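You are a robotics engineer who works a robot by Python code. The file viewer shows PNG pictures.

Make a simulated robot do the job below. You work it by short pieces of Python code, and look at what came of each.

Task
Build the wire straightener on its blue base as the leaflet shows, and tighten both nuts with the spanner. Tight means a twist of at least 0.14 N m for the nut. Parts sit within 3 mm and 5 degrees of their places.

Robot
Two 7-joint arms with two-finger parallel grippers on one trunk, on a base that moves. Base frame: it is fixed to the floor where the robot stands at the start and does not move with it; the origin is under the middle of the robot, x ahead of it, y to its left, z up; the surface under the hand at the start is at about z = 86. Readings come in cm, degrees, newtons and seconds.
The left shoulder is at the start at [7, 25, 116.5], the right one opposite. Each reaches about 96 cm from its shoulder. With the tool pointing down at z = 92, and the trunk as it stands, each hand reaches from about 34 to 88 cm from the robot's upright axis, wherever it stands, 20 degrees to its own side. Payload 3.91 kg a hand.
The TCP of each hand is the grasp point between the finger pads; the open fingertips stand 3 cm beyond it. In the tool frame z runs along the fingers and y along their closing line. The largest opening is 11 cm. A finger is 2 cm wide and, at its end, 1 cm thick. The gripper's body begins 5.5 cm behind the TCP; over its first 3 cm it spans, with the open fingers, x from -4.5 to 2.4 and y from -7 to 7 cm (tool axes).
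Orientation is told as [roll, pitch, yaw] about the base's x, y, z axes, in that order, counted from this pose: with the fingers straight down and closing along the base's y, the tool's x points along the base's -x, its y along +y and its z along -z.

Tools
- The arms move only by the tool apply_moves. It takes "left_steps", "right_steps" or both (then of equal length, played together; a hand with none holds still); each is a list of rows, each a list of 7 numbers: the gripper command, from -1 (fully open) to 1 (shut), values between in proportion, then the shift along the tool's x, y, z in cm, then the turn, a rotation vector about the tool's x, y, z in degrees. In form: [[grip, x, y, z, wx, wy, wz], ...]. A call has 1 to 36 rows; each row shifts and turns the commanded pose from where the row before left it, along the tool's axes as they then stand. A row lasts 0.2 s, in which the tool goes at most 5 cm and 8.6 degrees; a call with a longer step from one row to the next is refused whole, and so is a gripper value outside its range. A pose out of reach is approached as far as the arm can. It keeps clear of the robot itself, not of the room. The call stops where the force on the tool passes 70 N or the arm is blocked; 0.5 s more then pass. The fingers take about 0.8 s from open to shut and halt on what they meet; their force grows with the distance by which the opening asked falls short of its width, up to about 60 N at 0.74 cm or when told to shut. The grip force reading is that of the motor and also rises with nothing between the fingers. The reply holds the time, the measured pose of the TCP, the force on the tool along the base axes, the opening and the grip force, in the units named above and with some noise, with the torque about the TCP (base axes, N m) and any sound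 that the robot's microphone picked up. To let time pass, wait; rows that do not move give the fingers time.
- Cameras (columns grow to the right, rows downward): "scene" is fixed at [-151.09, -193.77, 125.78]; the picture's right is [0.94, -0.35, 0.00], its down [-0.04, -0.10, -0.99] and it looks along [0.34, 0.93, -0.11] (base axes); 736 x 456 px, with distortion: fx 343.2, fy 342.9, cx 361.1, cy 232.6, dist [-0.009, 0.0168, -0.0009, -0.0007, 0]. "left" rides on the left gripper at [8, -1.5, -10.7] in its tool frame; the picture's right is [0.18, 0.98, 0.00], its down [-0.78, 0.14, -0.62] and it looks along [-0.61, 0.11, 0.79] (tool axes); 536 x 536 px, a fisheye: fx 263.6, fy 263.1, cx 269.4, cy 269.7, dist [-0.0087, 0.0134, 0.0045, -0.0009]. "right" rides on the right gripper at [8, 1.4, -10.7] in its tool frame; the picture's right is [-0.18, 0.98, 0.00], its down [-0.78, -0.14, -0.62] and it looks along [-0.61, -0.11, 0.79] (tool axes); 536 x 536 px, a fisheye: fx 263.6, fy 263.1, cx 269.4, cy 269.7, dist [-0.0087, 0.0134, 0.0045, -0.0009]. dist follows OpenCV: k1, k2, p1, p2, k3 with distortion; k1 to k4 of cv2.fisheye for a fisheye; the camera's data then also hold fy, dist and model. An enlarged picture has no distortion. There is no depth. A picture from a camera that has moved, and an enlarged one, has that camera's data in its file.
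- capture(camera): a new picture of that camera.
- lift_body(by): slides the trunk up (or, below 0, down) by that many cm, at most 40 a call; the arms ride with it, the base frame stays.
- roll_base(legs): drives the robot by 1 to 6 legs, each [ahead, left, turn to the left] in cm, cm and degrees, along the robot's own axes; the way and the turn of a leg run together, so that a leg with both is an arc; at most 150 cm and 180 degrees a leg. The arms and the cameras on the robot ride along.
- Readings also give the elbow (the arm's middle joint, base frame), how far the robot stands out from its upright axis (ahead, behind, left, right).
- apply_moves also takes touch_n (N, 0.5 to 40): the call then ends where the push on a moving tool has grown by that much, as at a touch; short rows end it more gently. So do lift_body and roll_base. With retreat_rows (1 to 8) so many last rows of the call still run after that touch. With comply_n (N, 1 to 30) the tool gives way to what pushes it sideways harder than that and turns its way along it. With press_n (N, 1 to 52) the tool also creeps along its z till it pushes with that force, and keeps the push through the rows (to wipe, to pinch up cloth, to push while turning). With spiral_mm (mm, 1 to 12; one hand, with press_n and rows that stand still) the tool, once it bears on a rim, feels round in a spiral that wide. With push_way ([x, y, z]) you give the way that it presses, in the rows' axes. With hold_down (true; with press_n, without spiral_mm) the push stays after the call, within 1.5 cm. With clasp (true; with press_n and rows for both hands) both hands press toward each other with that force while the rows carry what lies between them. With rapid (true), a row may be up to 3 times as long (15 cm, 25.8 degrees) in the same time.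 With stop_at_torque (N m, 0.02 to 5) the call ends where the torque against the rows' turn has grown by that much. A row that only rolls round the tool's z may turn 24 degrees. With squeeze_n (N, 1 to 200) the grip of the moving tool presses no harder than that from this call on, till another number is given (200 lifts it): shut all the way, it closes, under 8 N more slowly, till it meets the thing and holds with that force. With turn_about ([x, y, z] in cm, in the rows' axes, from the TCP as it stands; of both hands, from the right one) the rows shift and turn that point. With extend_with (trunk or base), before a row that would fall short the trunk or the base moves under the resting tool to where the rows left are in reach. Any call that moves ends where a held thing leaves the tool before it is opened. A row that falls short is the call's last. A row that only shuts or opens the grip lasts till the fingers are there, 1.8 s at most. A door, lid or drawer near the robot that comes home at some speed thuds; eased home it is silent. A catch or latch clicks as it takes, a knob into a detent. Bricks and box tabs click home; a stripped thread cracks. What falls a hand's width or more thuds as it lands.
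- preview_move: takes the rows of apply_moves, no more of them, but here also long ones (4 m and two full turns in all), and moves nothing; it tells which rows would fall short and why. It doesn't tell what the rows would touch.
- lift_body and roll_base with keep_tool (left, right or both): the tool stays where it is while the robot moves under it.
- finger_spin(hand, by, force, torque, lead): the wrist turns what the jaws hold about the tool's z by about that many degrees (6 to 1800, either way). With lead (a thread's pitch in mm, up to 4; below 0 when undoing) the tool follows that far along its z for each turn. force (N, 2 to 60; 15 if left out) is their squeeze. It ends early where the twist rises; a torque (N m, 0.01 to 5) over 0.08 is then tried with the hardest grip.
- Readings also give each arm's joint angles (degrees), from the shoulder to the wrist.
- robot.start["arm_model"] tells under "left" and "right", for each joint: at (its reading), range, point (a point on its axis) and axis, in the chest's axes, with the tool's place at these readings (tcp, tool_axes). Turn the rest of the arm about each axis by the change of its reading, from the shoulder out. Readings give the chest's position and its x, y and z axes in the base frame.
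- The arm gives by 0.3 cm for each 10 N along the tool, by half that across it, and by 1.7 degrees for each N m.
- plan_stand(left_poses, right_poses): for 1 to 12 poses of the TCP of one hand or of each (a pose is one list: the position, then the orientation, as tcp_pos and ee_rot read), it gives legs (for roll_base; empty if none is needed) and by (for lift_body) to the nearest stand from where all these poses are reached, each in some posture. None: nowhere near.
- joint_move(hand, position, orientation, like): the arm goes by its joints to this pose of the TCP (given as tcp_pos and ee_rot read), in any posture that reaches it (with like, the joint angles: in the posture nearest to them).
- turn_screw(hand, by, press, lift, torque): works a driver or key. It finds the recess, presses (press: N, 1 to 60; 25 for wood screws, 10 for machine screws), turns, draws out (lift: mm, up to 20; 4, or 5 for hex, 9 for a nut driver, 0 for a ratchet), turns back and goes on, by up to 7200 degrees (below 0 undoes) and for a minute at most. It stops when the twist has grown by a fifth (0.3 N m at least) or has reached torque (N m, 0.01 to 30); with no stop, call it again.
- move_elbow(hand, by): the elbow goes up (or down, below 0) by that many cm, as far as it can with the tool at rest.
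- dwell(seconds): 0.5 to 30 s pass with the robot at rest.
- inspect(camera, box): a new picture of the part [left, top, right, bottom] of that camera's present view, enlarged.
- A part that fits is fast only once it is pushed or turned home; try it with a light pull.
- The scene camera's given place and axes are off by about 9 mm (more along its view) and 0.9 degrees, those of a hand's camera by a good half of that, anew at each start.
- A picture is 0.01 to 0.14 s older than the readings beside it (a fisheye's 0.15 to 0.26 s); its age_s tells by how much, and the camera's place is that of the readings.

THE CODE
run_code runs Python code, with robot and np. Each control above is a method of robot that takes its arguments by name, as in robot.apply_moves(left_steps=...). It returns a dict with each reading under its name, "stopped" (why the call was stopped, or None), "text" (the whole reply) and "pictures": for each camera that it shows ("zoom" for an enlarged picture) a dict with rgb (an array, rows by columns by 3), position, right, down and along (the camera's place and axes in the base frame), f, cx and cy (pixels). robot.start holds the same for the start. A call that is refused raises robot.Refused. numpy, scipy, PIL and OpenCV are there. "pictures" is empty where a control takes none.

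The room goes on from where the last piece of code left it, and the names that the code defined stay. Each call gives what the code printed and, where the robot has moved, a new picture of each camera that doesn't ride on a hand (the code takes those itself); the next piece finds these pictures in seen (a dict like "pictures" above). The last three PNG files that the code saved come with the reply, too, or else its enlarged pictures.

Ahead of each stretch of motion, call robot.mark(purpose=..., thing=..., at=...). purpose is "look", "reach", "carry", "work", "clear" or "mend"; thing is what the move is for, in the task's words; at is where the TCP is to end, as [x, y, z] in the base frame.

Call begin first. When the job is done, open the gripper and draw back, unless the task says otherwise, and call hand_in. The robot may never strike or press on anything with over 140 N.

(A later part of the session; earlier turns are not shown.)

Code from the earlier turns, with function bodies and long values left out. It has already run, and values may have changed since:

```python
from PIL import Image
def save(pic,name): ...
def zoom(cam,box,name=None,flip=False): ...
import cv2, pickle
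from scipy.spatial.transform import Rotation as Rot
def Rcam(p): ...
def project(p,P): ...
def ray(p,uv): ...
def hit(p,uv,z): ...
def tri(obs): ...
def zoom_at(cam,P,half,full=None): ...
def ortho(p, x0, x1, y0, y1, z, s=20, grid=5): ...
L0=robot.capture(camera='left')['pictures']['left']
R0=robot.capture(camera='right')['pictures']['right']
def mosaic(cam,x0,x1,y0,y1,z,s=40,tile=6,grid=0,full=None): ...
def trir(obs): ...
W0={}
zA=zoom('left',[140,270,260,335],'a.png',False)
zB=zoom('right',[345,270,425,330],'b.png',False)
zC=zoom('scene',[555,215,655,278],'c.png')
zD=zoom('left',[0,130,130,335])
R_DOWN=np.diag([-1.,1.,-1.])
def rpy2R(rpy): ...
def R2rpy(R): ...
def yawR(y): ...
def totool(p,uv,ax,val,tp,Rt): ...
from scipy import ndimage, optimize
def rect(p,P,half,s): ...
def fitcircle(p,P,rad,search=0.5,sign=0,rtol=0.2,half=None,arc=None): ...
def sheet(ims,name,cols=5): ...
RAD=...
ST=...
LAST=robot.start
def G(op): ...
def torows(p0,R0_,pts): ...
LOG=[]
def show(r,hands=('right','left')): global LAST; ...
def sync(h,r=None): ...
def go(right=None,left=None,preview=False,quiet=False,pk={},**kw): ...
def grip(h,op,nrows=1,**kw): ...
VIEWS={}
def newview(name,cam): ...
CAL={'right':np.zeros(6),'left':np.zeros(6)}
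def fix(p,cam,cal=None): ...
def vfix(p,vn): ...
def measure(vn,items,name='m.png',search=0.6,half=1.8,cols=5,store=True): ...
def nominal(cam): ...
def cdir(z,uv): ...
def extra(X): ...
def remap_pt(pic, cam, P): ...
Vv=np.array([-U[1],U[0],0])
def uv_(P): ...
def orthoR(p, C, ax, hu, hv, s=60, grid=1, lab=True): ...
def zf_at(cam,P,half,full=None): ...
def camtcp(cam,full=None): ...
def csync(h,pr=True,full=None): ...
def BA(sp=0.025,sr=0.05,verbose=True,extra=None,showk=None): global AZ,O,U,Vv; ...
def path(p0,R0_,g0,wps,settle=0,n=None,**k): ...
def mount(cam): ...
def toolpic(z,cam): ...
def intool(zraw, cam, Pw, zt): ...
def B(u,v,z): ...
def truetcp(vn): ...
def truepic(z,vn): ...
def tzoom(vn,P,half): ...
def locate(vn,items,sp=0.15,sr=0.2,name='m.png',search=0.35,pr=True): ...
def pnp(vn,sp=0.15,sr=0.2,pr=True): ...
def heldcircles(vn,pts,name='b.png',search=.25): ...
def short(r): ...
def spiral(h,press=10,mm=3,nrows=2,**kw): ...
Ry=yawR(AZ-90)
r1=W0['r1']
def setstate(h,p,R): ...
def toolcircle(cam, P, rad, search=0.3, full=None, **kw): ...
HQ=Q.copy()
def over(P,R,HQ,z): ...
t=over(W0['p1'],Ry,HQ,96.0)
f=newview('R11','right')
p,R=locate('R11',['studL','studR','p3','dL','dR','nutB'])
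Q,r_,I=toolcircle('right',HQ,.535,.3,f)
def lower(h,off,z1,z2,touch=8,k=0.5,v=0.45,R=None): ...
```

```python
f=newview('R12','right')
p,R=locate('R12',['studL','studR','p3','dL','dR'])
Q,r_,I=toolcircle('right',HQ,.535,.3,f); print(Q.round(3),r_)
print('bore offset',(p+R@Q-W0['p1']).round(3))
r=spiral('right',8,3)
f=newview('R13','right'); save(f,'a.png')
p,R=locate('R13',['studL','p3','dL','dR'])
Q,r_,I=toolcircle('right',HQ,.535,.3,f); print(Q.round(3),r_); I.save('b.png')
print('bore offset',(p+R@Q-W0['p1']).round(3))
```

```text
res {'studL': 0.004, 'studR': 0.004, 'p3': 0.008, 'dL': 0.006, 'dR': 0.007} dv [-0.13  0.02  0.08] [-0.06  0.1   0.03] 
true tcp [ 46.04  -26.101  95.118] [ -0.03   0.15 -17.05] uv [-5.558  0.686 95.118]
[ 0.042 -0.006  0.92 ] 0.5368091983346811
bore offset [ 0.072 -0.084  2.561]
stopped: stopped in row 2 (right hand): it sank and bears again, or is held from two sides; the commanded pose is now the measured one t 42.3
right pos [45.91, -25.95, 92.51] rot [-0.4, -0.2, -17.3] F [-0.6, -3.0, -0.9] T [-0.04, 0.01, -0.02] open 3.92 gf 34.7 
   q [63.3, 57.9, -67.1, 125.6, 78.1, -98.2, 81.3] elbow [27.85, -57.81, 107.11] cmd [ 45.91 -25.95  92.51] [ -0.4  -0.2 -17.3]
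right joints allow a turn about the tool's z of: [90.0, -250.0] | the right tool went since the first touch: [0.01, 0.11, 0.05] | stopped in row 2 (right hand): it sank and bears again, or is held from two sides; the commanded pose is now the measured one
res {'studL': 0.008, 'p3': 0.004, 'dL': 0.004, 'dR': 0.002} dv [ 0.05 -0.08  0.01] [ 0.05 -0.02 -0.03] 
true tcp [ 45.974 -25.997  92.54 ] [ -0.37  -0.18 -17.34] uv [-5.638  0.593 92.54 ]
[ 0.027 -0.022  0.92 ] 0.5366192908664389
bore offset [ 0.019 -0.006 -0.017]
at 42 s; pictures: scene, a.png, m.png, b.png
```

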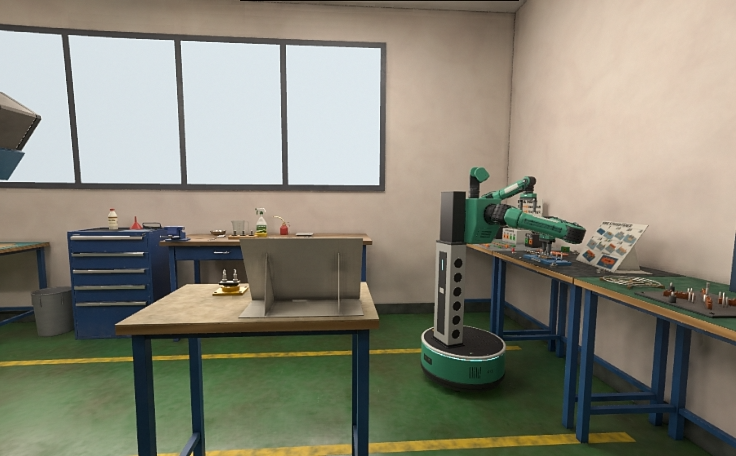

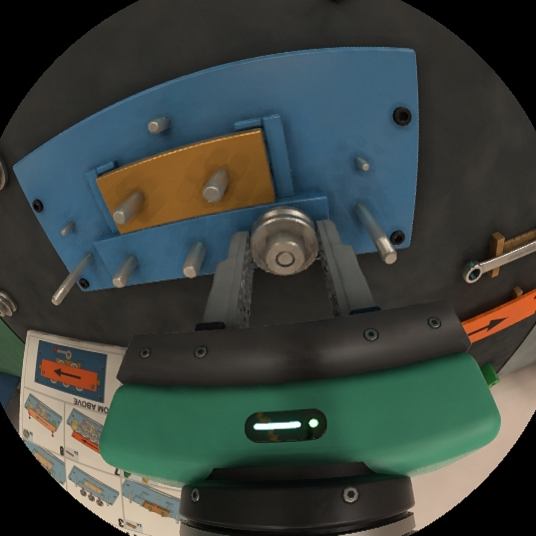

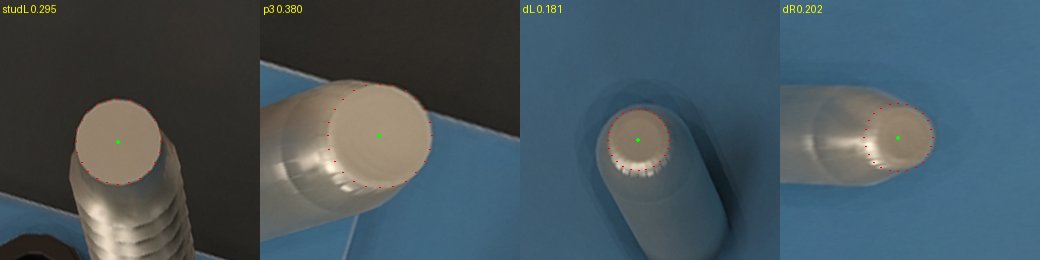

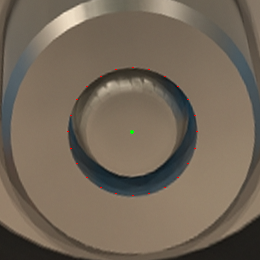

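```python
def release(h,op,thing,zup):
    p=ST[h]['p']; robot.mark(purpose='clear',thing=thing,at=[float(p[0]),float(p[1]),float(zup)]); grip(h,op)
release('right',4.6,'first roller',99)
p=ST['right']['p'].copy(); r3=W0['r3']
robot.mark(purpose='reach',thing='second roller',at=[float(r3[0]),float(r3[1]),89.3])
wp=[([p[0],p[1],99.5],Ry,G(4.6)),([r3[0],r3[1],99.5],Ry,G(6)),([r3[0],r3[1],93.0],Ry,G(6))]
go(right=wp,preview=True)
go(right=wp,pk=dict(v=3.5,blend=3,ease=3,settle=1))
f=newview('R14','right'); save(f,'a.png')
m=measure('R14',['r3'],search=0.5,store=False)
```

```text
stopped: None t 43.0
right pos [45.86, -25.9, 92.52] rot [-0.2, -0.1, -17.2] F [0.5, -0.1, 0.6] T [0.01, -0.01, -0.04] open 4.66 gf 0.1 
   q [63.2, 57.9, -67.0, 125.7, 78.2, -98.0, 81.4] elbow [27.85, -57.81, 107.11] cmd [ 45.91 -25.95  92.51] [ -0.4  -0.2 -17.3]
13 rows; every row is in reach
stopped: None t 46.8
right pos [27.2, -47.64, 92.93] rot [0.4, -0.3, -16.8] F [1.0, 0.2, -0.5] T [0.02, -0.02, 0.01] open 6.04 gf 0.1 
   q [58.0, 113.2, -76.3, 139.8, 85.4, -69.9, 45.8] elbow [-4.7, -62.39, 124.47] cmd [ 27.25 -47.45  93.  ] [  0.    0.  -16.9]
r3 [ 27.218 -47.476  88.374] d [-0.03 -0.03] r 0.540
at 47 s; pictures: scene, a.png, m.png
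```

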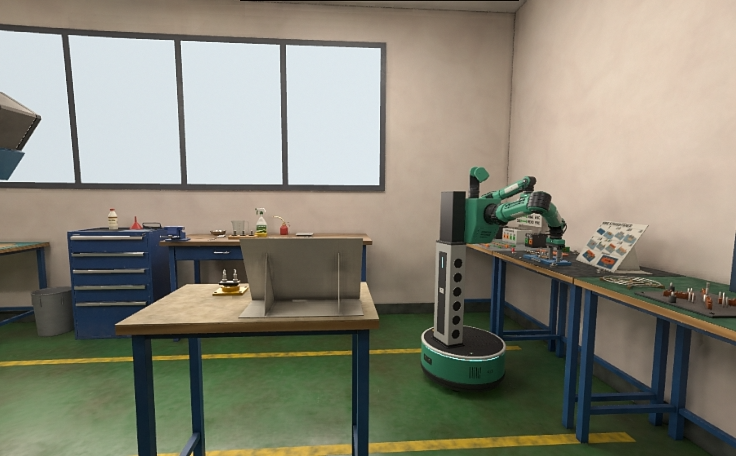

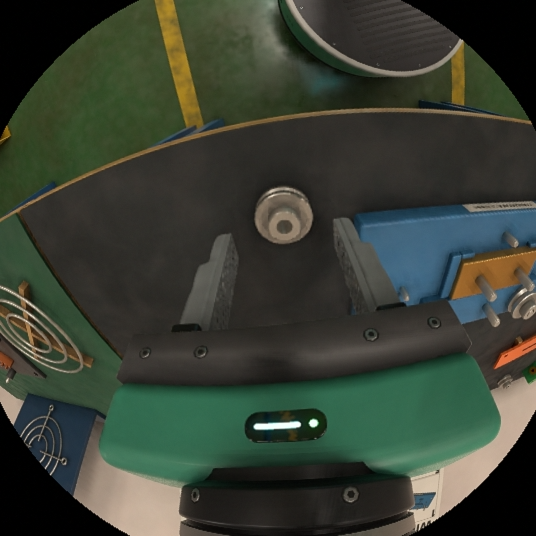

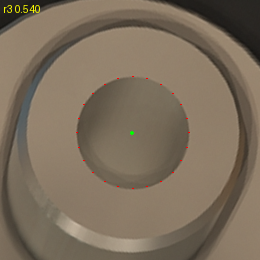

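```python
def pick_roller(P):
    go(right=[([P[0],P[1],89.3],Ry,G(5.4))],pk=dict(v=2.0,settle=1))
    Q,r_,I=toolcircle('right',[0,0,0.93],.535,.5); print(Q.round(3),r_); I.save('b.png')
    if not(np.hypot(*Q[:2])<0.55 and abs(r_-.535)<.03): return None
    grip('right',None,squeeze_n=35)
    Q,r_,I=toolcircle('right',[Q[0],0,LAST['right_tcp_pos'][2]-88.4],.535,.3); print(Q.round(3),r_); I.save('b.png')
    return Q if abs(LAST['right_opening']-3.95)<.15 else None
HQ=pick_roller(r3)
if HQ is not None:
    t=over(W0['p2'],Ry,HQ,95.8); p=ST['right']['p'].copy()
    robot.mark(purpose='carry',thing='second roller',at=[float(t[0]),float(t[1]),92.5])
    go(right=[([p[0],p[1],99.5],Ry),([t[0],t[1],100.5],Ry),(t,Ry)],pk=dict(v=3.5,blend=3,ease=3,settle=2))
    f=newview('R15','right'); save(f,'a.png')
    p,R=locate('R15',['studL','studR','dL','dR','nutB'])
    Q,r_,I=toolcircle('right',HQ,.535,.3,f); print(Q.round(3),r_)
    off=p+R@Q-W0['p2']; print('bore offset',off.round(3),'read-cmd',(LAST['right_tcp_pos']-ST['right']['p']).round(3))
```

```text
stopped: None t 48.0
right pos [27.24, -47.28, 89.11] rot [0.3, -0.1, -16.8] F [0.1, 0.5, 0.1] T [0.04, 0.0, -0.01] open 5.41 gf 0.0 
   q [57.0, 110.0, -82.6, 138.5, 78.9, -65.8, 48.5] elbow [-2.79, -63.7, 123.38] cmd [ 27.25 -47.45  89.3 ] [  0.    0.  -16.9]
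[-0.079 -0.027  0.93 ] 0.5402329932776115
stopped: None t 49.0
right pos [27.25, -47.26, 89.09] rot [0.0, 0.2, -16.9] F [-1.0, -0.1, 0.0] T [0.0, -0.01, 0.01] open 3.9 gf 35.8 
   q [56.9, 109.7, -82.3, 138.5, 78.9, -66.4, 48.8] elbow [-2.52, -63.24, 123.33] cmd [ 27.25 -47.45  89.3 ] [  0.    0.  -16.9]
[0.047 0.    0.69 ] 0.5369137191893384
stopped: None t 52.3
right pos [44.35, -31.16, 95.82] rot [0.3, -0.1, -16.7] F [0.1, 0.5, -1.7] T [-0.02, 0.02, 0.0] open 3.9 gf 35.0 
   q [62.6, 66.9, -61.3, 128.1, 83.5, -98.4, 74.9] elbow [22.75, -61.16, 109.58] cmd [ 44.35 -31.39  95.8 ] [  0.    0.  -16.9]
res {'studL': 0.003, 'studR': 0.003, 'dL': 0.002, 'dR': 0.001, 'nutB': 0.003} dv [0.08 0.1  0.21] [ 0.03 -0.09 -0.04] 
true tcp [ 44.344 -31.112  95.842] [  0.38  -0.12 -16.89] uv [-0.271  0.516 95.842]
[ 0.047 -0.006  0.69 ] 0.5366807361226054
bore offset [0.    0.277 3.513] read-cmd [0.004 0.232 0.02 ]
at 52 s; pictures: scene, b.png, a.png, m.png
```

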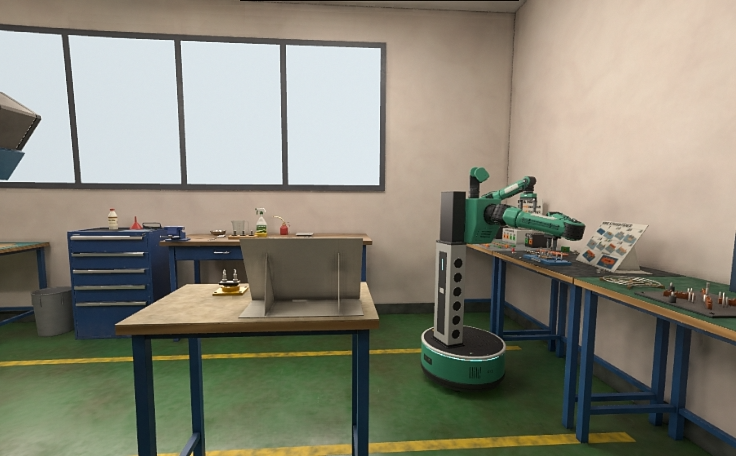

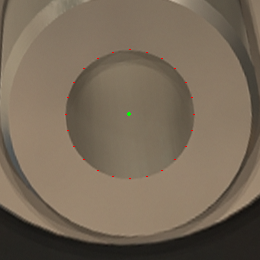

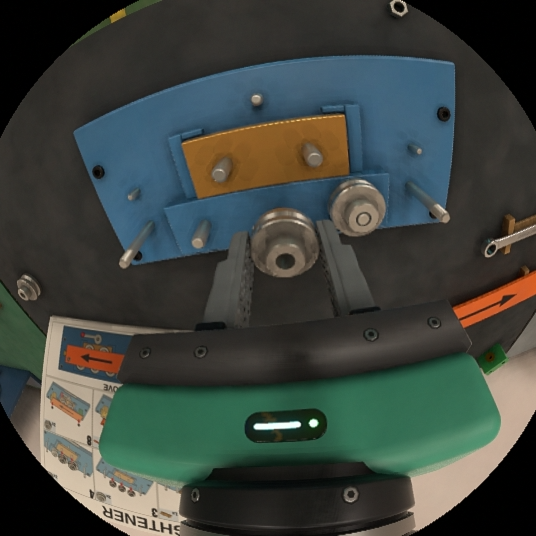

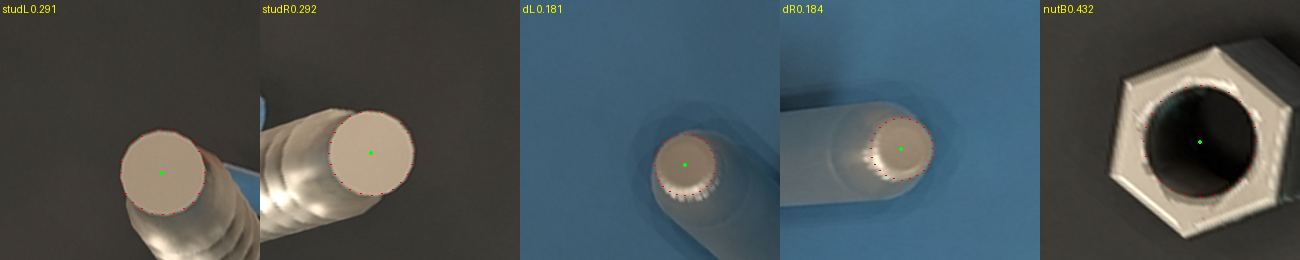

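```python
r=lower('right',off,95.0,91.9,touch=14,k=0.7)
f=newview('R16','right'); save(f,'a.png')
p,R=locate('R16',['studL','studR','dL','dR'])
Q,r_,I=toolcircle('right',HQ,.535,.3,f); print(Q.round(3),r_); I.save('b.png')
off=p+R@Q-W0['p2']; print('bore offset',off.round(3))
```

```text
stopped: None t 54.5
right pos [44.23, -31.43, 92.36] rot [0.2, 0.0, -16.8] F [-2.8, -0.5, 10.2] T [-0.03, 0.16, 0.02] open 3.9 gf 35.1 
   q [58.8, 67.1, -63.2, 127.1, 79.2, -94.9, 73.6] elbow [22.18, -61.25, 108.5] cmd [ 44.35 -31.51  91.9 ] [  0.    0.  -16.9]
res {'studL': 0.007, 'studR': 0.005, 'dL': 0.005, 'dR': 0.004} dv [-0.06  0.03  0.07] [ 0.1  -0.03 -0.03] 
true tcp [ 44.343 -31.39   92.339] [  0.26  -0.04 -16.87] uv [-4.0000e-03  5.9500e-01  9.2339e+01]
[ 0.044 -0.005  0.69 ] 0.5351866189081198
bore offset [ 0.    -0.002  0.01 ]
at 54 s; pictures: scene, a.png, m.png, b.png
```

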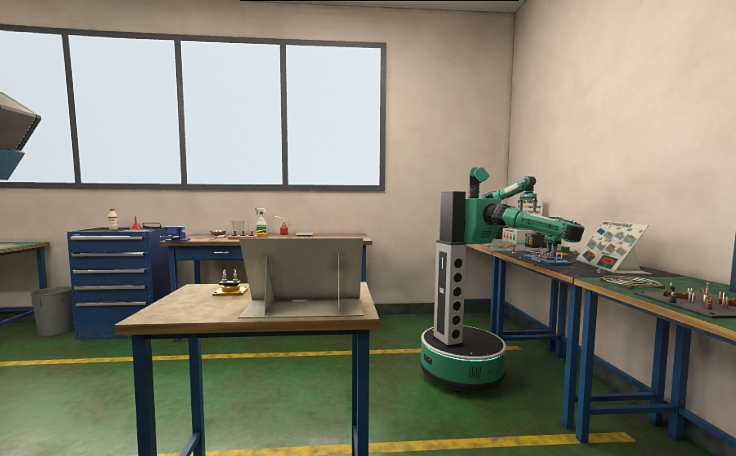

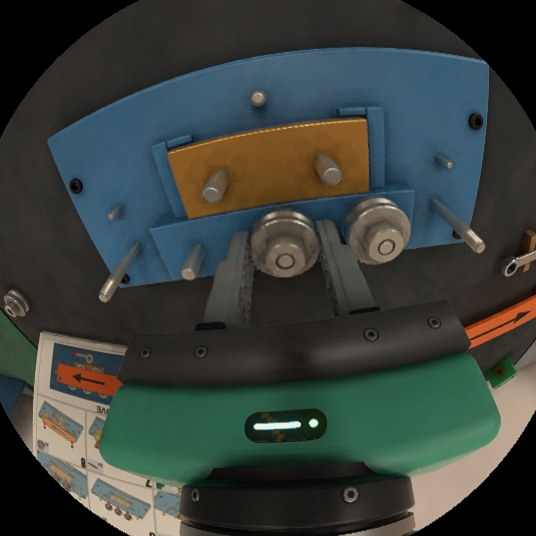

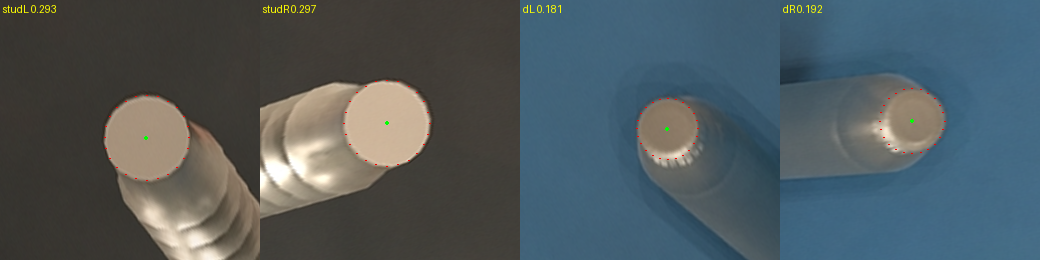

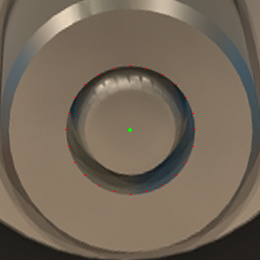

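```python
def release(h,op,thing,zup):
    p=ST[h]['p'].copy(); R=ST[h]['R']; robot.mark(purpose='clear',thing=thing,at=[float(p[0]),float(p[1]),float(zup)])
    rows=[]; d=np.array(LAST[h+'_tcp_pos'])-p
    if np.linalg.norm(LAST[h+'_wrist_force'])>4:
        d[2]=max(d[2],0)*0.9; d[:2]*=0.7
        rows.append([ST[h]['g']]+[float(x) for x in R.T@d]+[0,0,0]); ST[h]['p']=p+d
    ST[h]['g']=G(op); rows.append([G(op),0,0,0,0,0,0])
    r=robot.apply_moves(**{h+'_steps':rows}); show(r,(h,)); LOG.append(r); return r
release('right',4.5,'second roller',99)
p=ST['right']['p'].copy(); r2=W0['r2']
robot.mark(purpose='reach',thing='third roller',at=[float(r2[0]),float(r2[1]),89.4])
wp=[([p[0],p[1],100],Ry,G(4.5)),([r2[0]-1,r2[1],100],Ry,G(6)),([r2[0],r2[1],93.0],Ry,G(6))]
go(right=wp,pk=dict(v=3.8,blend=3,ease=3,settle=1))
f=newview('R17','right'); save(f,'a.png')
m=measure('R17',['r2'],search=0.5,store=False)
```

```text
stopped: None t 55.2
right pos [44.28, -31.32, 92.34] rot [0.3, 0.0, -16.8] F [-0.4, -1.0, 0.4] T [0.01, 0.01, 0.01] open 4.53 gf 0.0 
   q [58.8, 67.2, -63.1, 127.5, 79.3, -94.9, 73.9] elbow [22.18, -61.25, 108.5] cmd [ 44.27 -31.45  92.31] [  0.    0.  -16.9]
stopped: None t 59.0
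right pos [37.38, -68.23, 92.83] rot [0.4, -0.2, -16.7] F [-0.2, -0.9, -0.2] T [0.0, 0.0, -0.01] open 5.92 gf 0.0 
   q [55.2, 103.4, -69.7, 100.0, 95.3, -74.8, 14.1] elbow [1.41, -64.39, 121.3] cmd [ 37.52 -68.16  93.  ] [  0.    0.  -16.9]
r2 [ 37.606 -68.072  88.37 ] d [0.08 0.09] r 0.529
at 59 s; pictures: scene, a.png, m.png
```

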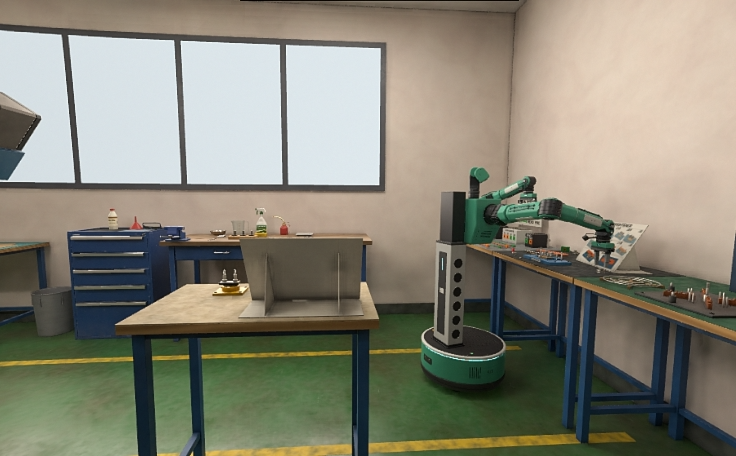

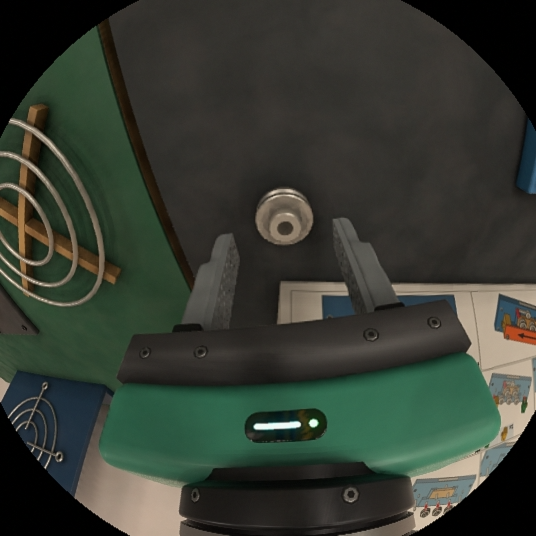

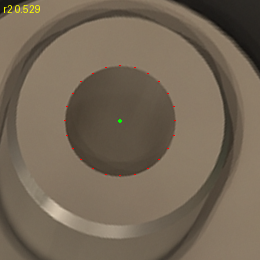

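```python
def pick_roller(P,z=89.45):
    go(right=[([P[0],P[1],z],Ry,G(5.4))],pk=dict(v=2.0,settle=1))
    Q,r_,I=toolcircle('right',[0,0,LAST['right_tcp_pos'][2]-88.4],.535,.5); print(Q.round(3),r_); I.save('b.png')
    if not(np.hypot(*Q[:2])<0.55 and abs(r_-.535)<.03): return None
    grip('right',None,squeeze_n=35)
    Q,r_,I=toolcircle('right',[Q[0],0,LAST['right_tcp_pos'][2]-88.4],.535,.3); print(Q.round(3),r_); I.save('b.png')
    return Q if abs(LAST['right_opening']-3.95)<.15 else None
HQ=pick_roller(r2)
if HQ is not None:
    t=over(W0['p3'],Ry,HQ,95.8); p=ST['right']['p'].copy()
    robot.mark(purpose='carry',thing='third roller',at=[float(t[0]),float(t[1]),92.5])
    go(right=[([p[0]-.5,p[1],99.5],Ry),([t[0],t[1],101],Ry),(t,Ry)],pk=dict(v=3.5,blend=3,ease=3,settle=2))
    f=newview('R18','right'); save(f,'a.png')
    p,R=locate('R18',['studL','studR','dL','dR','nutB'])
    Q,r_,I=toolcircle('right',HQ,.535,.3,f); print(Q.round(3),r_)
    off=p+R@Q-W0['p3']; print('bore offset',off.round(3),'read-cmd',(LAST['right_tcp_pos']-ST['right']['p']).round(3))
```

```text
stopped: None t 60.4
right pos [37.54, -68.09, 89.32] rot [0.4, -0.1, -16.8] F [0.6, -0.7, 0.5] T [-0.02, 0.0, 0.0] open 5.43 gf 0.1 
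   q [53.2, 101.8, -72.4, 99.1, 94.5, -70.3, 14.4] elbow [2.29, -64.27, 120.79] cmd [ 37.52 -68.16  89.45] [  0.    0.  -16.9]
[ 0.153 -0.088  0.92 ] 0.5315865320675401
stopped: None t 61.6
right pos [37.65, -68.09, 89.41] rot [0.3, 0.1, -16.7] F [-1.2, -0.9, 1.4] T [0.02, -0.02, 0.03] open 3.87 gf 35.0 
   q [53.2, 101.6, -72.2, 99.0, 94.4, -70.7, 14.5] elbow [2.28, -64.58, 120.63] cmd [ 37.52 -68.16  89.45] [  0.    0.  -16.9]
[ 6.00e-03 -1.00e-03  1.01e+00] 0.5379581039792323
stopped: None t 65.5
right pos [42.7, -36.57, 95.88] rot [0.2, 0.1, -16.7] F [-0.4, 0.1, -2.2] T [0.0, 0.04, 0.01] open 3.87 gf 36.1 
   q [58.9, 76.5, -59.1, 128.7, 84.9, -94.5, 66.8] elbow [16.9, -63.45, 112.43] cmd [ 42.68 -36.75  95.8 ] [  0.    0.  -16.9]
res {'studL': 0.002, 'studR': 0.003, 'dL': 0.002, 'dR': 0.003, 'nutB': 0.001} dv [0.09 0.   0.05] [ 0.04 -0.05 -0.05] 
true tcp [ 42.633 -36.618  95.797] [  0.24   0.1  -16.8 ] uv [ 5.495  0.473 95.797]
[ 0.006 -0.003  1.01 ] 0.5379218697218474
bore offset [-0.05   0.13   3.154] read-cmd [0.018 0.175 0.08 ]
at 66 s; pictures: scene, b.png, a.png, m.png
```

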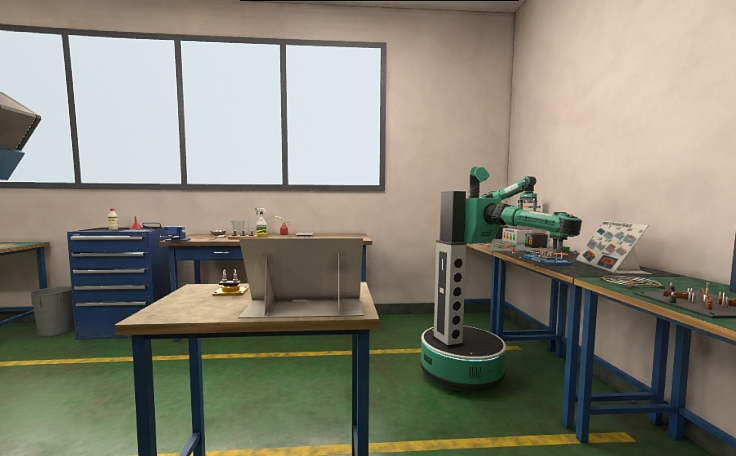

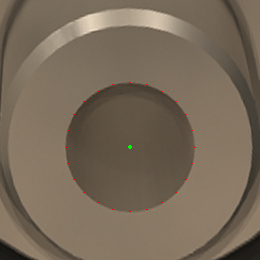

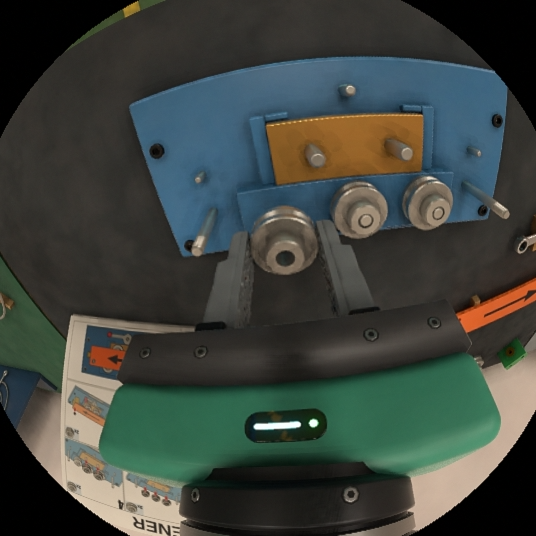

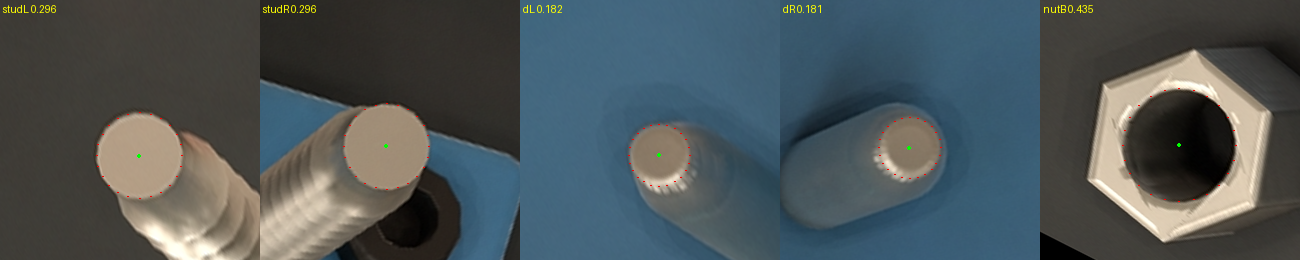

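```python
measure('R18',[('fp1',dict(rad=.31,rtol=.1)),('fp2',dict(rad=.31,rtol=.1))],name='c.png',search=.25)
r=lower('right',off,95.2,92.35,touch=14,k=0.7)
f=newview('R19','right'); save(f,'a.png')
p,R=locate('R19',['studL','dL','dR','nutB'])
Q,r_,I=toolcircle('right',HQ,.535,.3,f); print(Q.round(3),r_); I.save('b.png')
off=p+R@Q-W0['p3']; print('bore offset',off.round(3))
ims=[]
for k in('fp1','fp2'):
    z=tzoom('R19',W0[k],1.5); Qk,rk,I=fitcircle(z,W0[k],.32,.25,rtol=.1); ims.append((k,I)); print(k,uv_(Qk).round(3),rk)
sheet(ims,'c.png')
```

```text
fp1 [ 40.805 -27.533  91.63 ] d [-0.09 -0.11] r 0.355
fp2 [ 39.155 -32.872  91.63 ] d [-0.12 -0.09] r 0.309
stopped: None t 67.4
right pos [42.67, -36.64, 92.6] rot [0.2, 0.1, -16.6] F [-1.2, -2.5, 3.9] T [0.03, -0.03, 0.01] open 3.87 gf 35.5 
   q [55.6, 76.2, -61.0, 127.8, 81.0, -90.9, 66.2] elbow [17.02, -63.27, 111.7] cmd [ 42.74 -36.75  92.35] [  0.    0.  -16.9]
res {'studL': 0.002, 'dL': 0.004, 'dR': 0.005} dv [-0.12  0.01  0.21] [ 0.07 -0.01 -0.1 ] 
true tcp [ 42.689 -36.724  92.815] [  0.31   0.06 -16.74] uv [ 5.58   0.558 92.815]
[ 0.006 -0.003  1.01 ] 0.5377620003075182
bore offset [0.007 0.025 0.172]
fp1 [-2.701 -3.8   91.63 ] 0.3578885905541738
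fp2 [ 2.897 -3.793 91.63 ] 0.3502422662515162
at 67 s; pictures: scene, m.png, b.png, c.png
```

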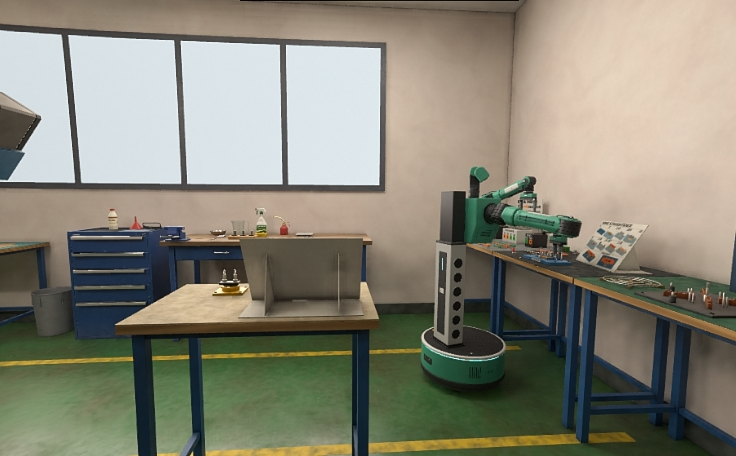

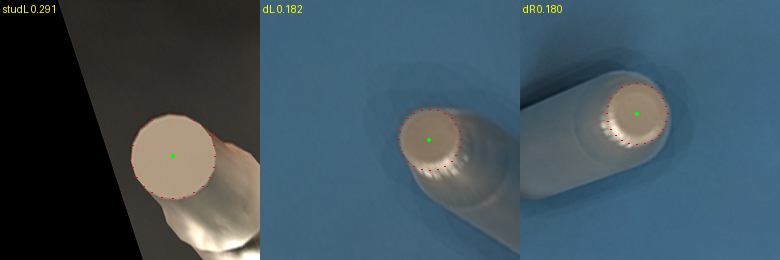

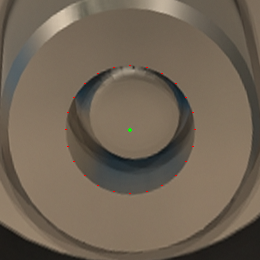

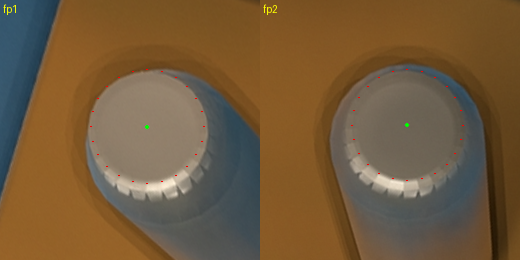

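```python
VIEWS['R18']['obs'].pop('fp1'); VIEWS['R18']['obs'].pop('fp2'); VIEWS['R19']['w']=8
W0['fp1']=B(-2.70,-3.83,91.63); W0['fp2']=B(2.90,-3.82,91.63)
T=85.95
zAf=truepic(zA,'L0'); zBf=truepic(zB,'R0')
W0['r4']=hit(zAf,(286,276),88.4); W0['r5']=hit(zAf,(86,242),88.4); RAD['r4']=RAD['r5']=.535
n=Vv.copy()
for k in('r4','r5'): print(k,W0[k].round(2),(W0[k]@n).round(2))
for uv in[(68,255),(200,292),(325,329)]:
    P=hit(zAf,uv,T); print('back edge',P.round(2),(P@n).round(2))
print('front edge', (hit(fix(VIEWS['R14']['full'],'right'),(400,108),T)@n))
print('green',hit(zAf,(487,265),T).round(2),hit(zAf,(500,339),T+3.6).round(2),hit(zAf,(398,337),T+3.6).round(2))
print('yellow',hit(zBf,(196,315),T+3.6).round(2),hit(zBf,(175,260),T).round(2))
print('leaf BL',tri([(truepic(L0,'L0'),(112,196)),(truepic(R0,'R0'),(369,228))]))
zS=zoom('scene',[520,215,620,278],'a.png')
zS2=zoom('scene',[490,330,630,420],'b.png')
zL=zoom('left',[430,60,536,200],'c.png')
```

```text
r4 [ 88.45 -14.63  88.4 ] 88.9
r5 [ 87.62 -25.82  88.4 ] 91.35
back edge [ 91.61 -28.14  85.95] 95.84
back edge [ 93.56 -20.39  85.95] 95.46
back edge [ 95.72 -12.57  85.95] 95.26
front edge 32.95034777442654
green [88.03 -3.01 85.95] [90.46 -1.68 89.55] [91.34 -7.73 89.55]
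yellow [ 85.2  -31.39  89.55] [ 85.39 -31.17  85.95]
leaf BL (array([ 62.75825477, -34.22989545,  86.45069868]), [np.float64(0.042621524551106155), np.float64(0.04262152455111703)])
at 67 s; pictures: a.png, b.png, c.png
```

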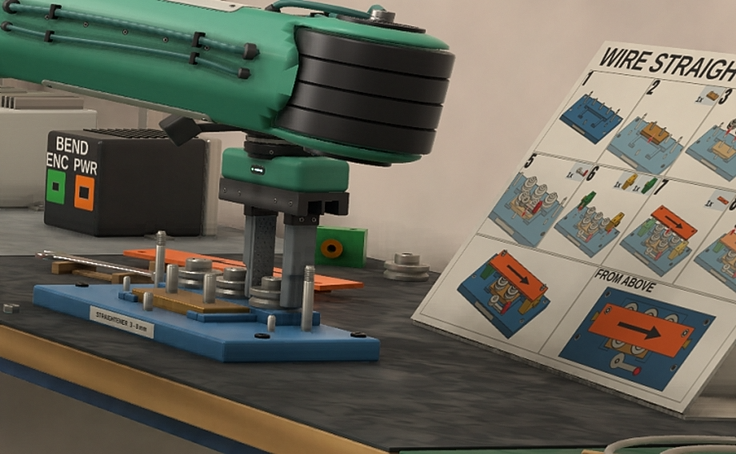

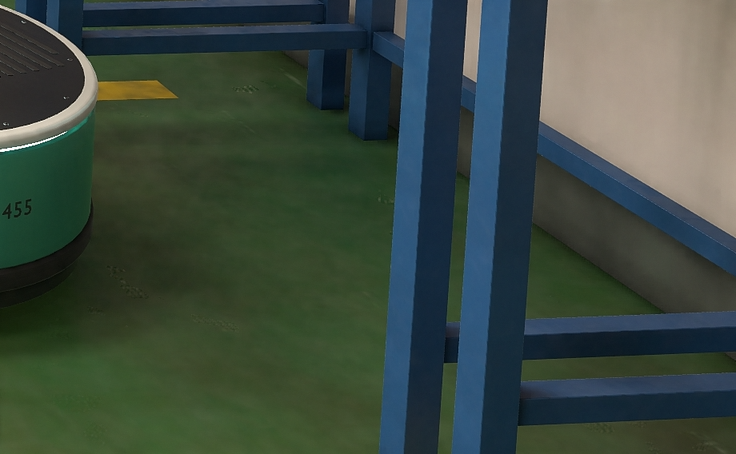

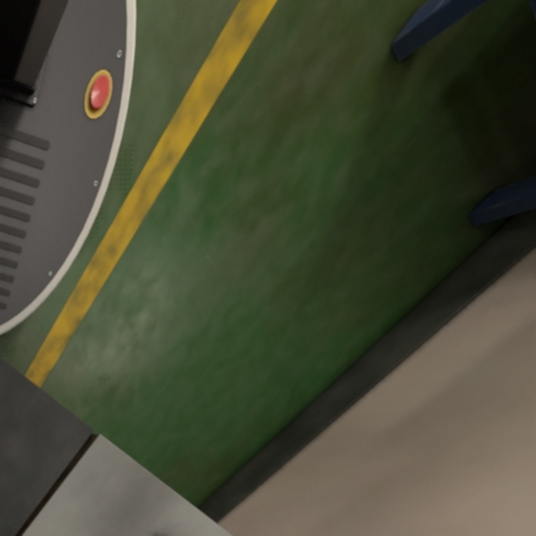

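```python
zLf=fix(zL,'left')
for uv in[(200,507),(350,367),(500,230)]:
    P=hit(zLf,uv,0); print('wall foot (left cam)',P.round(1),(P@n).round(2))
obs=[(W0['studR'],(309,267)),(W0['studL'],(161,232)),(W0['cam'],(148,293)),(W0['dR'],(271,315)),(W0['r4'],(407,254)),(np.array([62.76,-34.23,86.45]),(412,319)),(W0['fp2'],(210,276)),(W0['fp1'],(172,265)),(W0['nutB'],(11,305))]
CAL['scene']=np.zeros(6)
def rs(x):
    q=fix(zS,'scene',x); return np.r_[np.concatenate([project(q,P)-uv for P,uv in obs])/1.0,x[:3]/0.6,x[3:]/np.radians(.6)]
s=optimize.least_squares(rs,np.zeros(6),x_scale='jac'); SC=s.x; CAL.pop('scene'); print(SC[:3].round(2),np.degrees(SC[3:]).round(2),s.fun[:18].round(1))
q=fix(zS2,'scene',SC)
for uv in[(535,224),(668,314),(462,173),(290,55)]:
    P=hit(q,uv,0); print('wall foot (scene)',P.round(1),(P@n).round(2))
qC=fix(zC,'scene',SC)
print('TL',tri([(truepic(zD,'L0'),(535-352,535-14)),(qC,(355,41))]))
print('TR',tri([(truepic(R0,'R0'),(103,328)),(qC,(675,74))]))
print('BR',tri([(truepic(R0,'R0'),(166,169)),(qC,(431,414))]))
```

```text
wall foot (left cam) [ 55.5 125.1   0. ] 16.82
wall foot (left cam) [  6.8 139.5   0. ] -33.89
wall foot (left cam) [-23.9 149.4   0. ] -66.13
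[0.4  0.06 0.16] [ 0.87  0.55 -0.09] [ 1.1 -0.2  0.6 -0.  -0.2 -0.1  0.5  1.7  1.5  0.  -4.  -0.6  0.2 -1.7
  0.8 -0.2 -0.4  1.1]
wall foot (scene) [ 90.7 -32.3   0. ] 96.14
wall foot (scene) [ 84.2 -54.5   0. ] 96.35
wall foot (scene) [ 95.3 -17.7   0. ] 96.37
wall foot (scene) [108.1  24.2   0. ] 96.47
TL (array([ 76.29049973, -41.25942926, 112.2567833 ]), [np.float64(0.010588044103159715), np.float64(0.010588044103180042)])
TR (array([ 56.61934701, -77.9502765 , 112.36357658]), [np.float64(0.0037014142692516567), np.float64(0.003701414269244818)])
BR (array([ 43.52627263, -70.99770574,  86.3863012 ]), [np.float64(0.08126503662745463), np.float64(0.08126503662742178)])
at 67 s; pictures: none, as the robot has not moved
```

```python
Image.fromarray(zB['rgb'][200:340,110:230]).resize((720,840),Image.BICUBIC).save('a.png')
zGn=zoom('left',[220,295,260,335],'b.png')
AM=robot.start['arm_model']
def fk(h,q):
    m=AM[h]; R=np.eye(3); t=np.zeros(3); pts=[]; axs=[]
    for i in range(7):
        a=np.array(m['axis'][i]); a=a/np.linalg.norm(a); p=np.array(m['point'][i])
        pts.append(R@p+t); axs.append(R@a)
        Ri=Rot.from_rotvec(a*np.radians(q[i]-m['at'][i])).as_matrix()
        t=R@(p-Ri@p)+t; R=R@Ri
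    return R@np.array(m['tcp'])+t,R@np.array(m['tool_axes']).T,np.array(pts),np.array(axs)
for h in('right','left'):
    p_,R_,pts,_=fk(h,LAST[h+'_joint angles']); print(h,p_+LAST['chest position'],R2rpy(R_),pts[3]+LAST['chest position'],LAST[h+'_tcp_pos'])
def ik_all(h,P,R,stand,n=40,seed=0):
    x,y,hd,zc=stand; Rb=Rot.from_euler('z',hd,degrees=True).as_matrix(); Pc=Rb.T@(np.array(P,float)-[x,y,zc]); Rc=Rb.T@R
    rg=np.array(AM[h]['range']); rs=np.random.RandomState(seed); sols=[]
    for i in range(n):
        q=rg[:,0]+rs.rand(7)*(rg[:,1]-rg[:,0])
        for it in range(60):
            p_,R_,pts,axs=fk(h,q); e=np.r_[Pc-p_,20*Rot.from_matrix(Rc@R_.T).as_rotvec()]
            if np.linalg.norm(e)<0.05: break
            J=np.vstack([np.cross(axs,p_-pts).T,20*axs.T]); dq=np.degrees(J.T@np.linalg.solve(J@J.T+4*np.eye(6),e)); dq*=min(1,25/np.abs(dq).max())
            q=np.clip(q+dq,rg[:,0],rg[:,1])
        if np.linalg.norm(e)<0.1: sols.append((np.minimum(q-rg[:,0],rg[:,1]-q).min(),q.round(0),(Rb@pts[3]+[x,y,zc]).round(0)))
    return sorted(sols,key=lambda s:-s[0])
def tiltR(yaw,tilt):  # fingers lean forward (toward the tool's -x heading) by tilt
    return Rot.from_euler('z',yaw,degrees=True).as_matrix()@Rot.from_euler('y',-tilt,degrees=True).as_matrix()@R_DOWN
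print(tiltR(0,20)[:,2])
stand=(2.1,-2.1,-45,116.5)
for nm,h,P,R in [('r4','left',[87.5,-14.4,90.5],tiltR(-17,15)),('r5','left',[86.7,-25.5,90.5],tiltR(-17,18)),('fp1','left',[40,-27.3,93.5],tiltR(-17,15)),('fp2','left',[38.3,-32.6,93.5],tiltR(-17,18)),
   ('green','left',[90,-5.5,91],tiltR(35,0)),('greenP','left',[45.4,-20.4,98],tiltR(-107,0)),('yellow','left',[83.5,-34,91],tiltR(-30,15)),('yellowP','left',[39,-41,98],tiltR(73,15))]:
    s=ik_all(h,P,R,stand,25); print(nm,len(s)); [print('   ',round(a),q.tolist(),e.tolist()) for a,q,e in s[:3]]
```

```text
right [ 42.55143264 -36.62797142  93.12238129] [  0.12422132  -0.33807679 -16.72103728] [ 16.88635274 -63.47394812 111.68435214] [42.67, -36.64, 92.6]
left [ 49.50673184  -4.61084648 120.66403535] [-0.09478727 -0.21405848 -0.01736274] [ 45.75731341  29.72762242 126.13552124] [49.92, -4.85, 120.25]
[ 0.34202014  0.         -0.93969262]
r4 18
    34 [97.0, 57.0, -113.0, 75.0, 86.0, -64.0, 49.0] [64.0, 18.0, 118.0]
    27 [57.0, 53.0, -48.0, 75.0, 57.0, -88.0, 41.0] [62.0, 17.0, 104.0]
    21 [49.0, 47.0, -31.0, 75.0, -133.0, 94.0, -144.0] [61.0, 15.0, 100.0]
r5 18
    33 [95.0, 43.0, -114.0, 66.0, 87.0, -62.0, 54.0] [64.0, 8.0, 119.0]
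    29 [64.0, 40.0, -53.0, 66.0, 51.0, -86.0, 45.0] [62.0, 8.0, 104.0]
    25 [60.0, 37.0, -43.0, 66.0, -136.0, 90.0, -139.0] [61.0, 7.0, 101.0]
fp1 6
    17 [83.0, 30.0, -91.0, 126.0, -110.0, 98.0, -57.0] [63.0, -1.0, 112.0]
    1 [64.0, 28.0, -72.0, 126.0, -120.0, 114.0, -65.0] [60.0, -0.0, 101.0]
    0 [63.0, 28.0, -71.0, 126.0, -121.0, 115.0, -66.0] [60.0, -0.0, 101.0]
fp2 5
    23 [91.0, 21.0, -99.0, 118.0, -108.0, 92.0, -54.0] [60.0, -7.0, 117.0]
    0 [66.0, 20.0, -74.0, 118.0, -124.0, 115.0, -65.0] [58.0, -6.0, 102.0]
    0 [66.0, 20.0, -74.0, 118.0, -124.0, 115.0, -65.0] [58.0, -6.0, 102.0]
green 15
    31 [82.0, 61.0, -88.0, 63.0, 88.0, -84.0, 82.0] [64.0, 20.0, 114.0]
    23 [79.0, 1.0, 82.0, 63.0, -77.0, -92.0, 17.0] [54.0, -15.0, 109.0]
    18 [74.0, 2.0, 73.0, 63.0, -67.0, -97.0, 19.0] [54.0, -14.0, 106.0]
greenP 9
    9 [109.0, 46.0, -111.0, 128.0, -84.0, 77.0, -163.0] [64.0, 11.0, 125.0]
    0 [59.0, 41.0, -54.0, 128.0, -100.0, 115.0, -165.0] [62.0, 9.0, 102.0]
    0 [59.0, 41.0, -54.0, 128.0, 80.0, -115.0, 15.0] [62.0, 9.0, 102.0]
yellow 18
    46 [89.0, 34.0, -100.0, 57.0, 85.0, -69.0, 40.0] [63.0, 1.0, 115.0]
    29 [69.0, 30.0, -55.0, 57.0, 53.0, -86.0, 33.0] [61.0, 1.0, 105.0]
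    24 [67.0, 29.0, -50.0, 57.0, -131.0, 88.0, -148.0] [61.0, 0.0, 104.0]
yellowP 11
    29 [108.0, 6.0, -114.0, 88.0, -66.0, 85.0, 12.0] [53.0, -14.0, 128.0]
    7 [127.0, -8.0, -140.0, 88.0, -37.0, 65.0, -4.0] [43.0, -17.0, 139.0]
    2 [82.0, 9.0, -80.0, 88.0, 86.0, -113.0, -163.0] [56.0, -14.0, 111.0]
at 67 s; pictures: a.png, b.png
```

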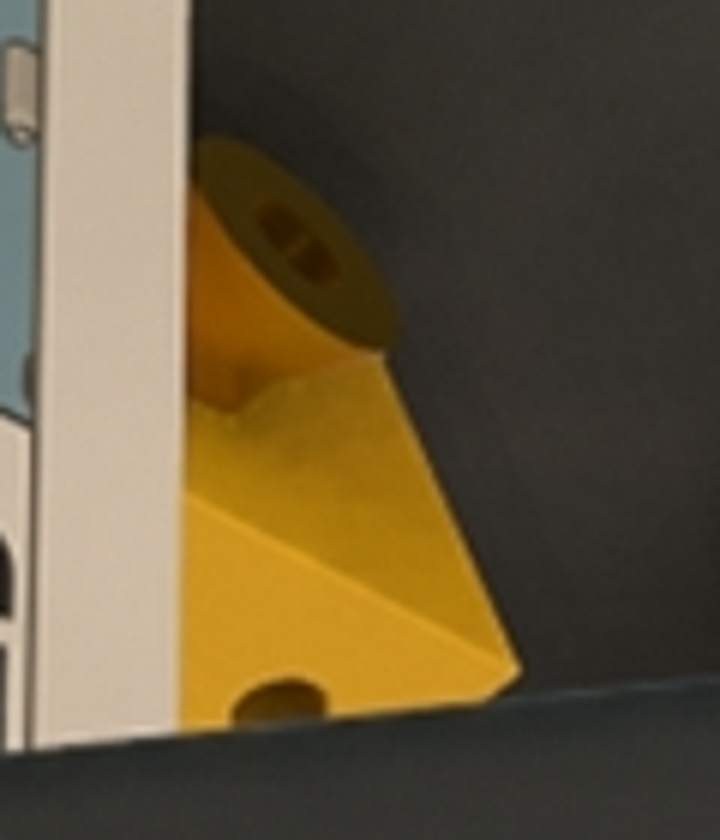

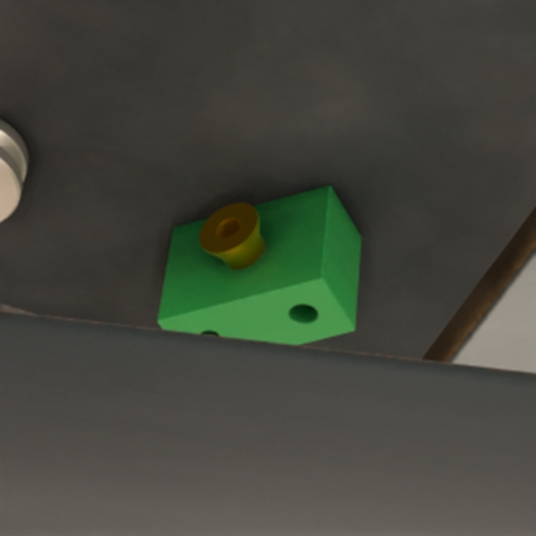

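```python
q=fix(zGn,'left')
b1,b2,b3=[hit(q,uv,T) for uv in[(332,186),(174,226),(362,236)]]
print(b1.round(2),b2.round(2),b3.round(2),np.linalg.norm(b1-b2),np.linalg.norm(b1-b3),np.degrees(np.arctan2(*(b2-b1)[[1,0]])))
for h in(3.6,4.0,4.4): print(h,[hit(q,uv,T+h).round(2)[:2].tolist() for uv in[(320,277),(158,320),(356,330),(303,313),(210,335)]])
for h in(4.0,):
    y1,y2=[hit(zBf,uv,T+h) for uv in[(141,282),(196.7,311.5)]]; print(y1.round(2),y2.round(2),np.degrees(np.arctan2(*(y2-y1)[[1,0]])),hit(zBf,(156.5,318.5),T+h).round(2))
```

```text
[87.91 -3.03 85.95] [90.64 -7.87 85.95] [90.06 -1.77 85.95] 5.555353971336325 2.4912202073012066 -60.57960785559593
3.6 [[88.21, -3.15], [91.06, -7.9], [90.47, -1.73], [89.95, -3.47], [91.5, -6.23]]
4.0 [[87.76, -3.18], [90.58, -7.88], [90.0, -1.77], [89.49, -3.49], [91.01, -6.23]]
4.4 [[87.3, -3.21], [90.1, -7.87], [89.52, -1.81], [89.02, -3.52], [90.53, -6.23]]
[ 82.16 -34.12  89.95] [ 84.5  -31.55  89.95] 47.68070377907088 [ 84.68 -33.28  89.95]
at 67 s; pictures: none, as the robot has not moved
```

```python
for hd in(-22,-45):
    s=ik_all('left',[49.9,-4.85,120.2],yawR(0),(2.5,-1,hd,116.5),20); print(len(s)); [print('   ',round(a),q.tolist(),e.tolist()) for a,q,e in s[:3]]
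release('right',4.5,'third roller',104)
p=ST['right']['p'].copy()
go(right=[([p[0],p[1],99],Ry,G(4.5)),([p[0]+1,p[1]-3,106],Ry,G(4.5))],pk=dict(v=3.8,blend=3,settle=1))
f=newview('R20','right'); save(f,'a.png')
```

```text
9
    4 [161.0, 21.0, -143.0, 112.0, -30.0, 67.0, -112.0] [36.0, 27.0, 152.0]
    0 [99.0, 35.0, -64.0, 112.0, -69.0, 115.0, -75.0] [57.0, 28.0, 123.0]
    0 [99.0, 35.0, -64.0, 112.0, -69.0, 115.0, -75.0] [57.0, 28.0, 123.0]
4
    16 [-28.0, 115.0, 61.0, 128.0, 126.0, -99.0, 104.0] [57.0, 31.0, 132.0]
    0 [6.0, 147.0, 10.0, 128.0, 147.0, -70.0, 74.0] [39.0, 29.0, 150.0]
    0 [170.0, 58.0, -141.0, 128.0, -50.0, 90.0, -84.0] [52.0, 32.0, 138.0]
stopped: None t 68.5
right pos [42.71, -36.53, 92.55] rot [0.3, 0.1, -16.8] F [-0.2, -0.1, 0.1] T [0.02, 0.02, 0.02] open 4.67 gf 0.0 
   q [55.5, 76.2, -61.0, 128.0, 81.0, -90.8, 66.5] elbow [16.86, -63.56, 111.67] cmd [ 42.69 -36.67  92.57] [  0.    0.  -16.9]
stopped: None t 70.2
right pos [43.7, -39.81, 106.19] rot [0.3, -0.4, -16.8] F [-1.0, -0.6, 0.5] T [-0.02, -0.02, -0.02] open 4.55 gf 0.0 
   q [67.7, 76.9, -50.5, 123.7, 95.5, -107.0, 62.7] elbow [17.01, -63.49, 114.18] cmd [ 43.69 -39.67 106.  ] [  0.    0.  -16.9]
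at 70 s; pictures: scene, a.png
```

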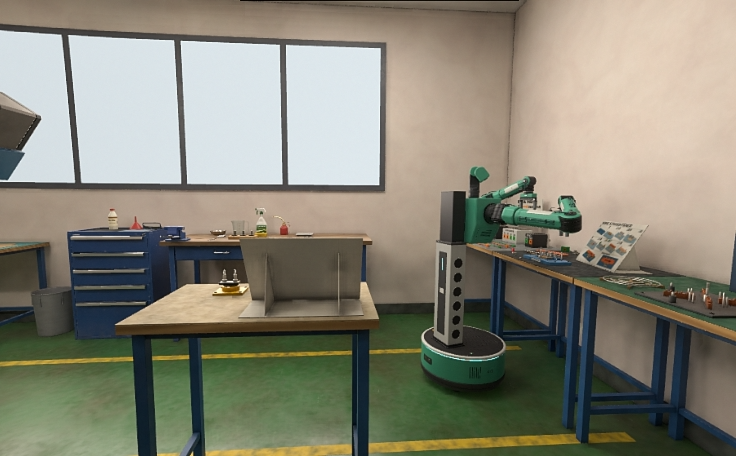

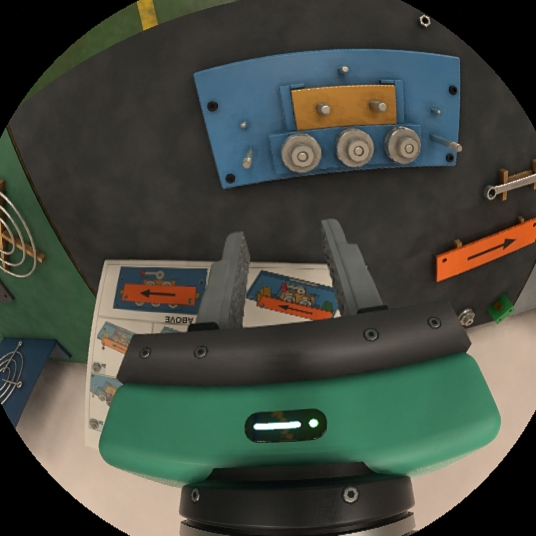

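```python
locate('R20',['studL','studR','dL','dR','nutB','cam'])
BL=np.array([62.76,-34.23,86.45]); TL=np.array([76.29,-41.26,112.26]); BR=np.array([43.53,-71.0,86.39])
ex=(BR-BL)/np.linalg.norm(BR-BL); ey=(TL-BL); ey-=ex*(ey@ex); ey/=np.linalg.norm(ey)
def leaf(p,a0,a1,b0,b1,s=60):
    A=a0+(np.arange(int((a1-a0)*s))+.5)/s; Bq=b1-(np.arange(int((b1-b0)*s))+.5)/s
    uv=project(p,BL+A[None,:,None]*ex+Bq[:,None,None]*ey).astype(np.float32)
    return Image.fromarray(cv2.remap(p['rgb'],uv[...,0],uv[...,1],cv2.INTER_CUBIC))
zz=truepic(zoom('right',[112,240,212,330]),'R20'); leaf(zz,21,40,0,10).save('a.png')
zz2=truepic(zoom('right',[240,250,340,340]),'R20'); leaf(zz2,1,20,0,10).save('b.png')
```

```text
res {'studL': 0.002, 'studR': 0.006, 'dL': 0.005, 'dR': 0.004, 'nutB': 0.007, 'cam': 0.017} dv [-0.05  0.01  0.04] [-0.06  0.07 -0.05] 
true tcp [ 43.735 -39.772 106.188] [  0.31  -0.25 -16.82] uv [  8.194   2.443 106.188]
at 70 s; pictures: m.png, a.png, b.png
```

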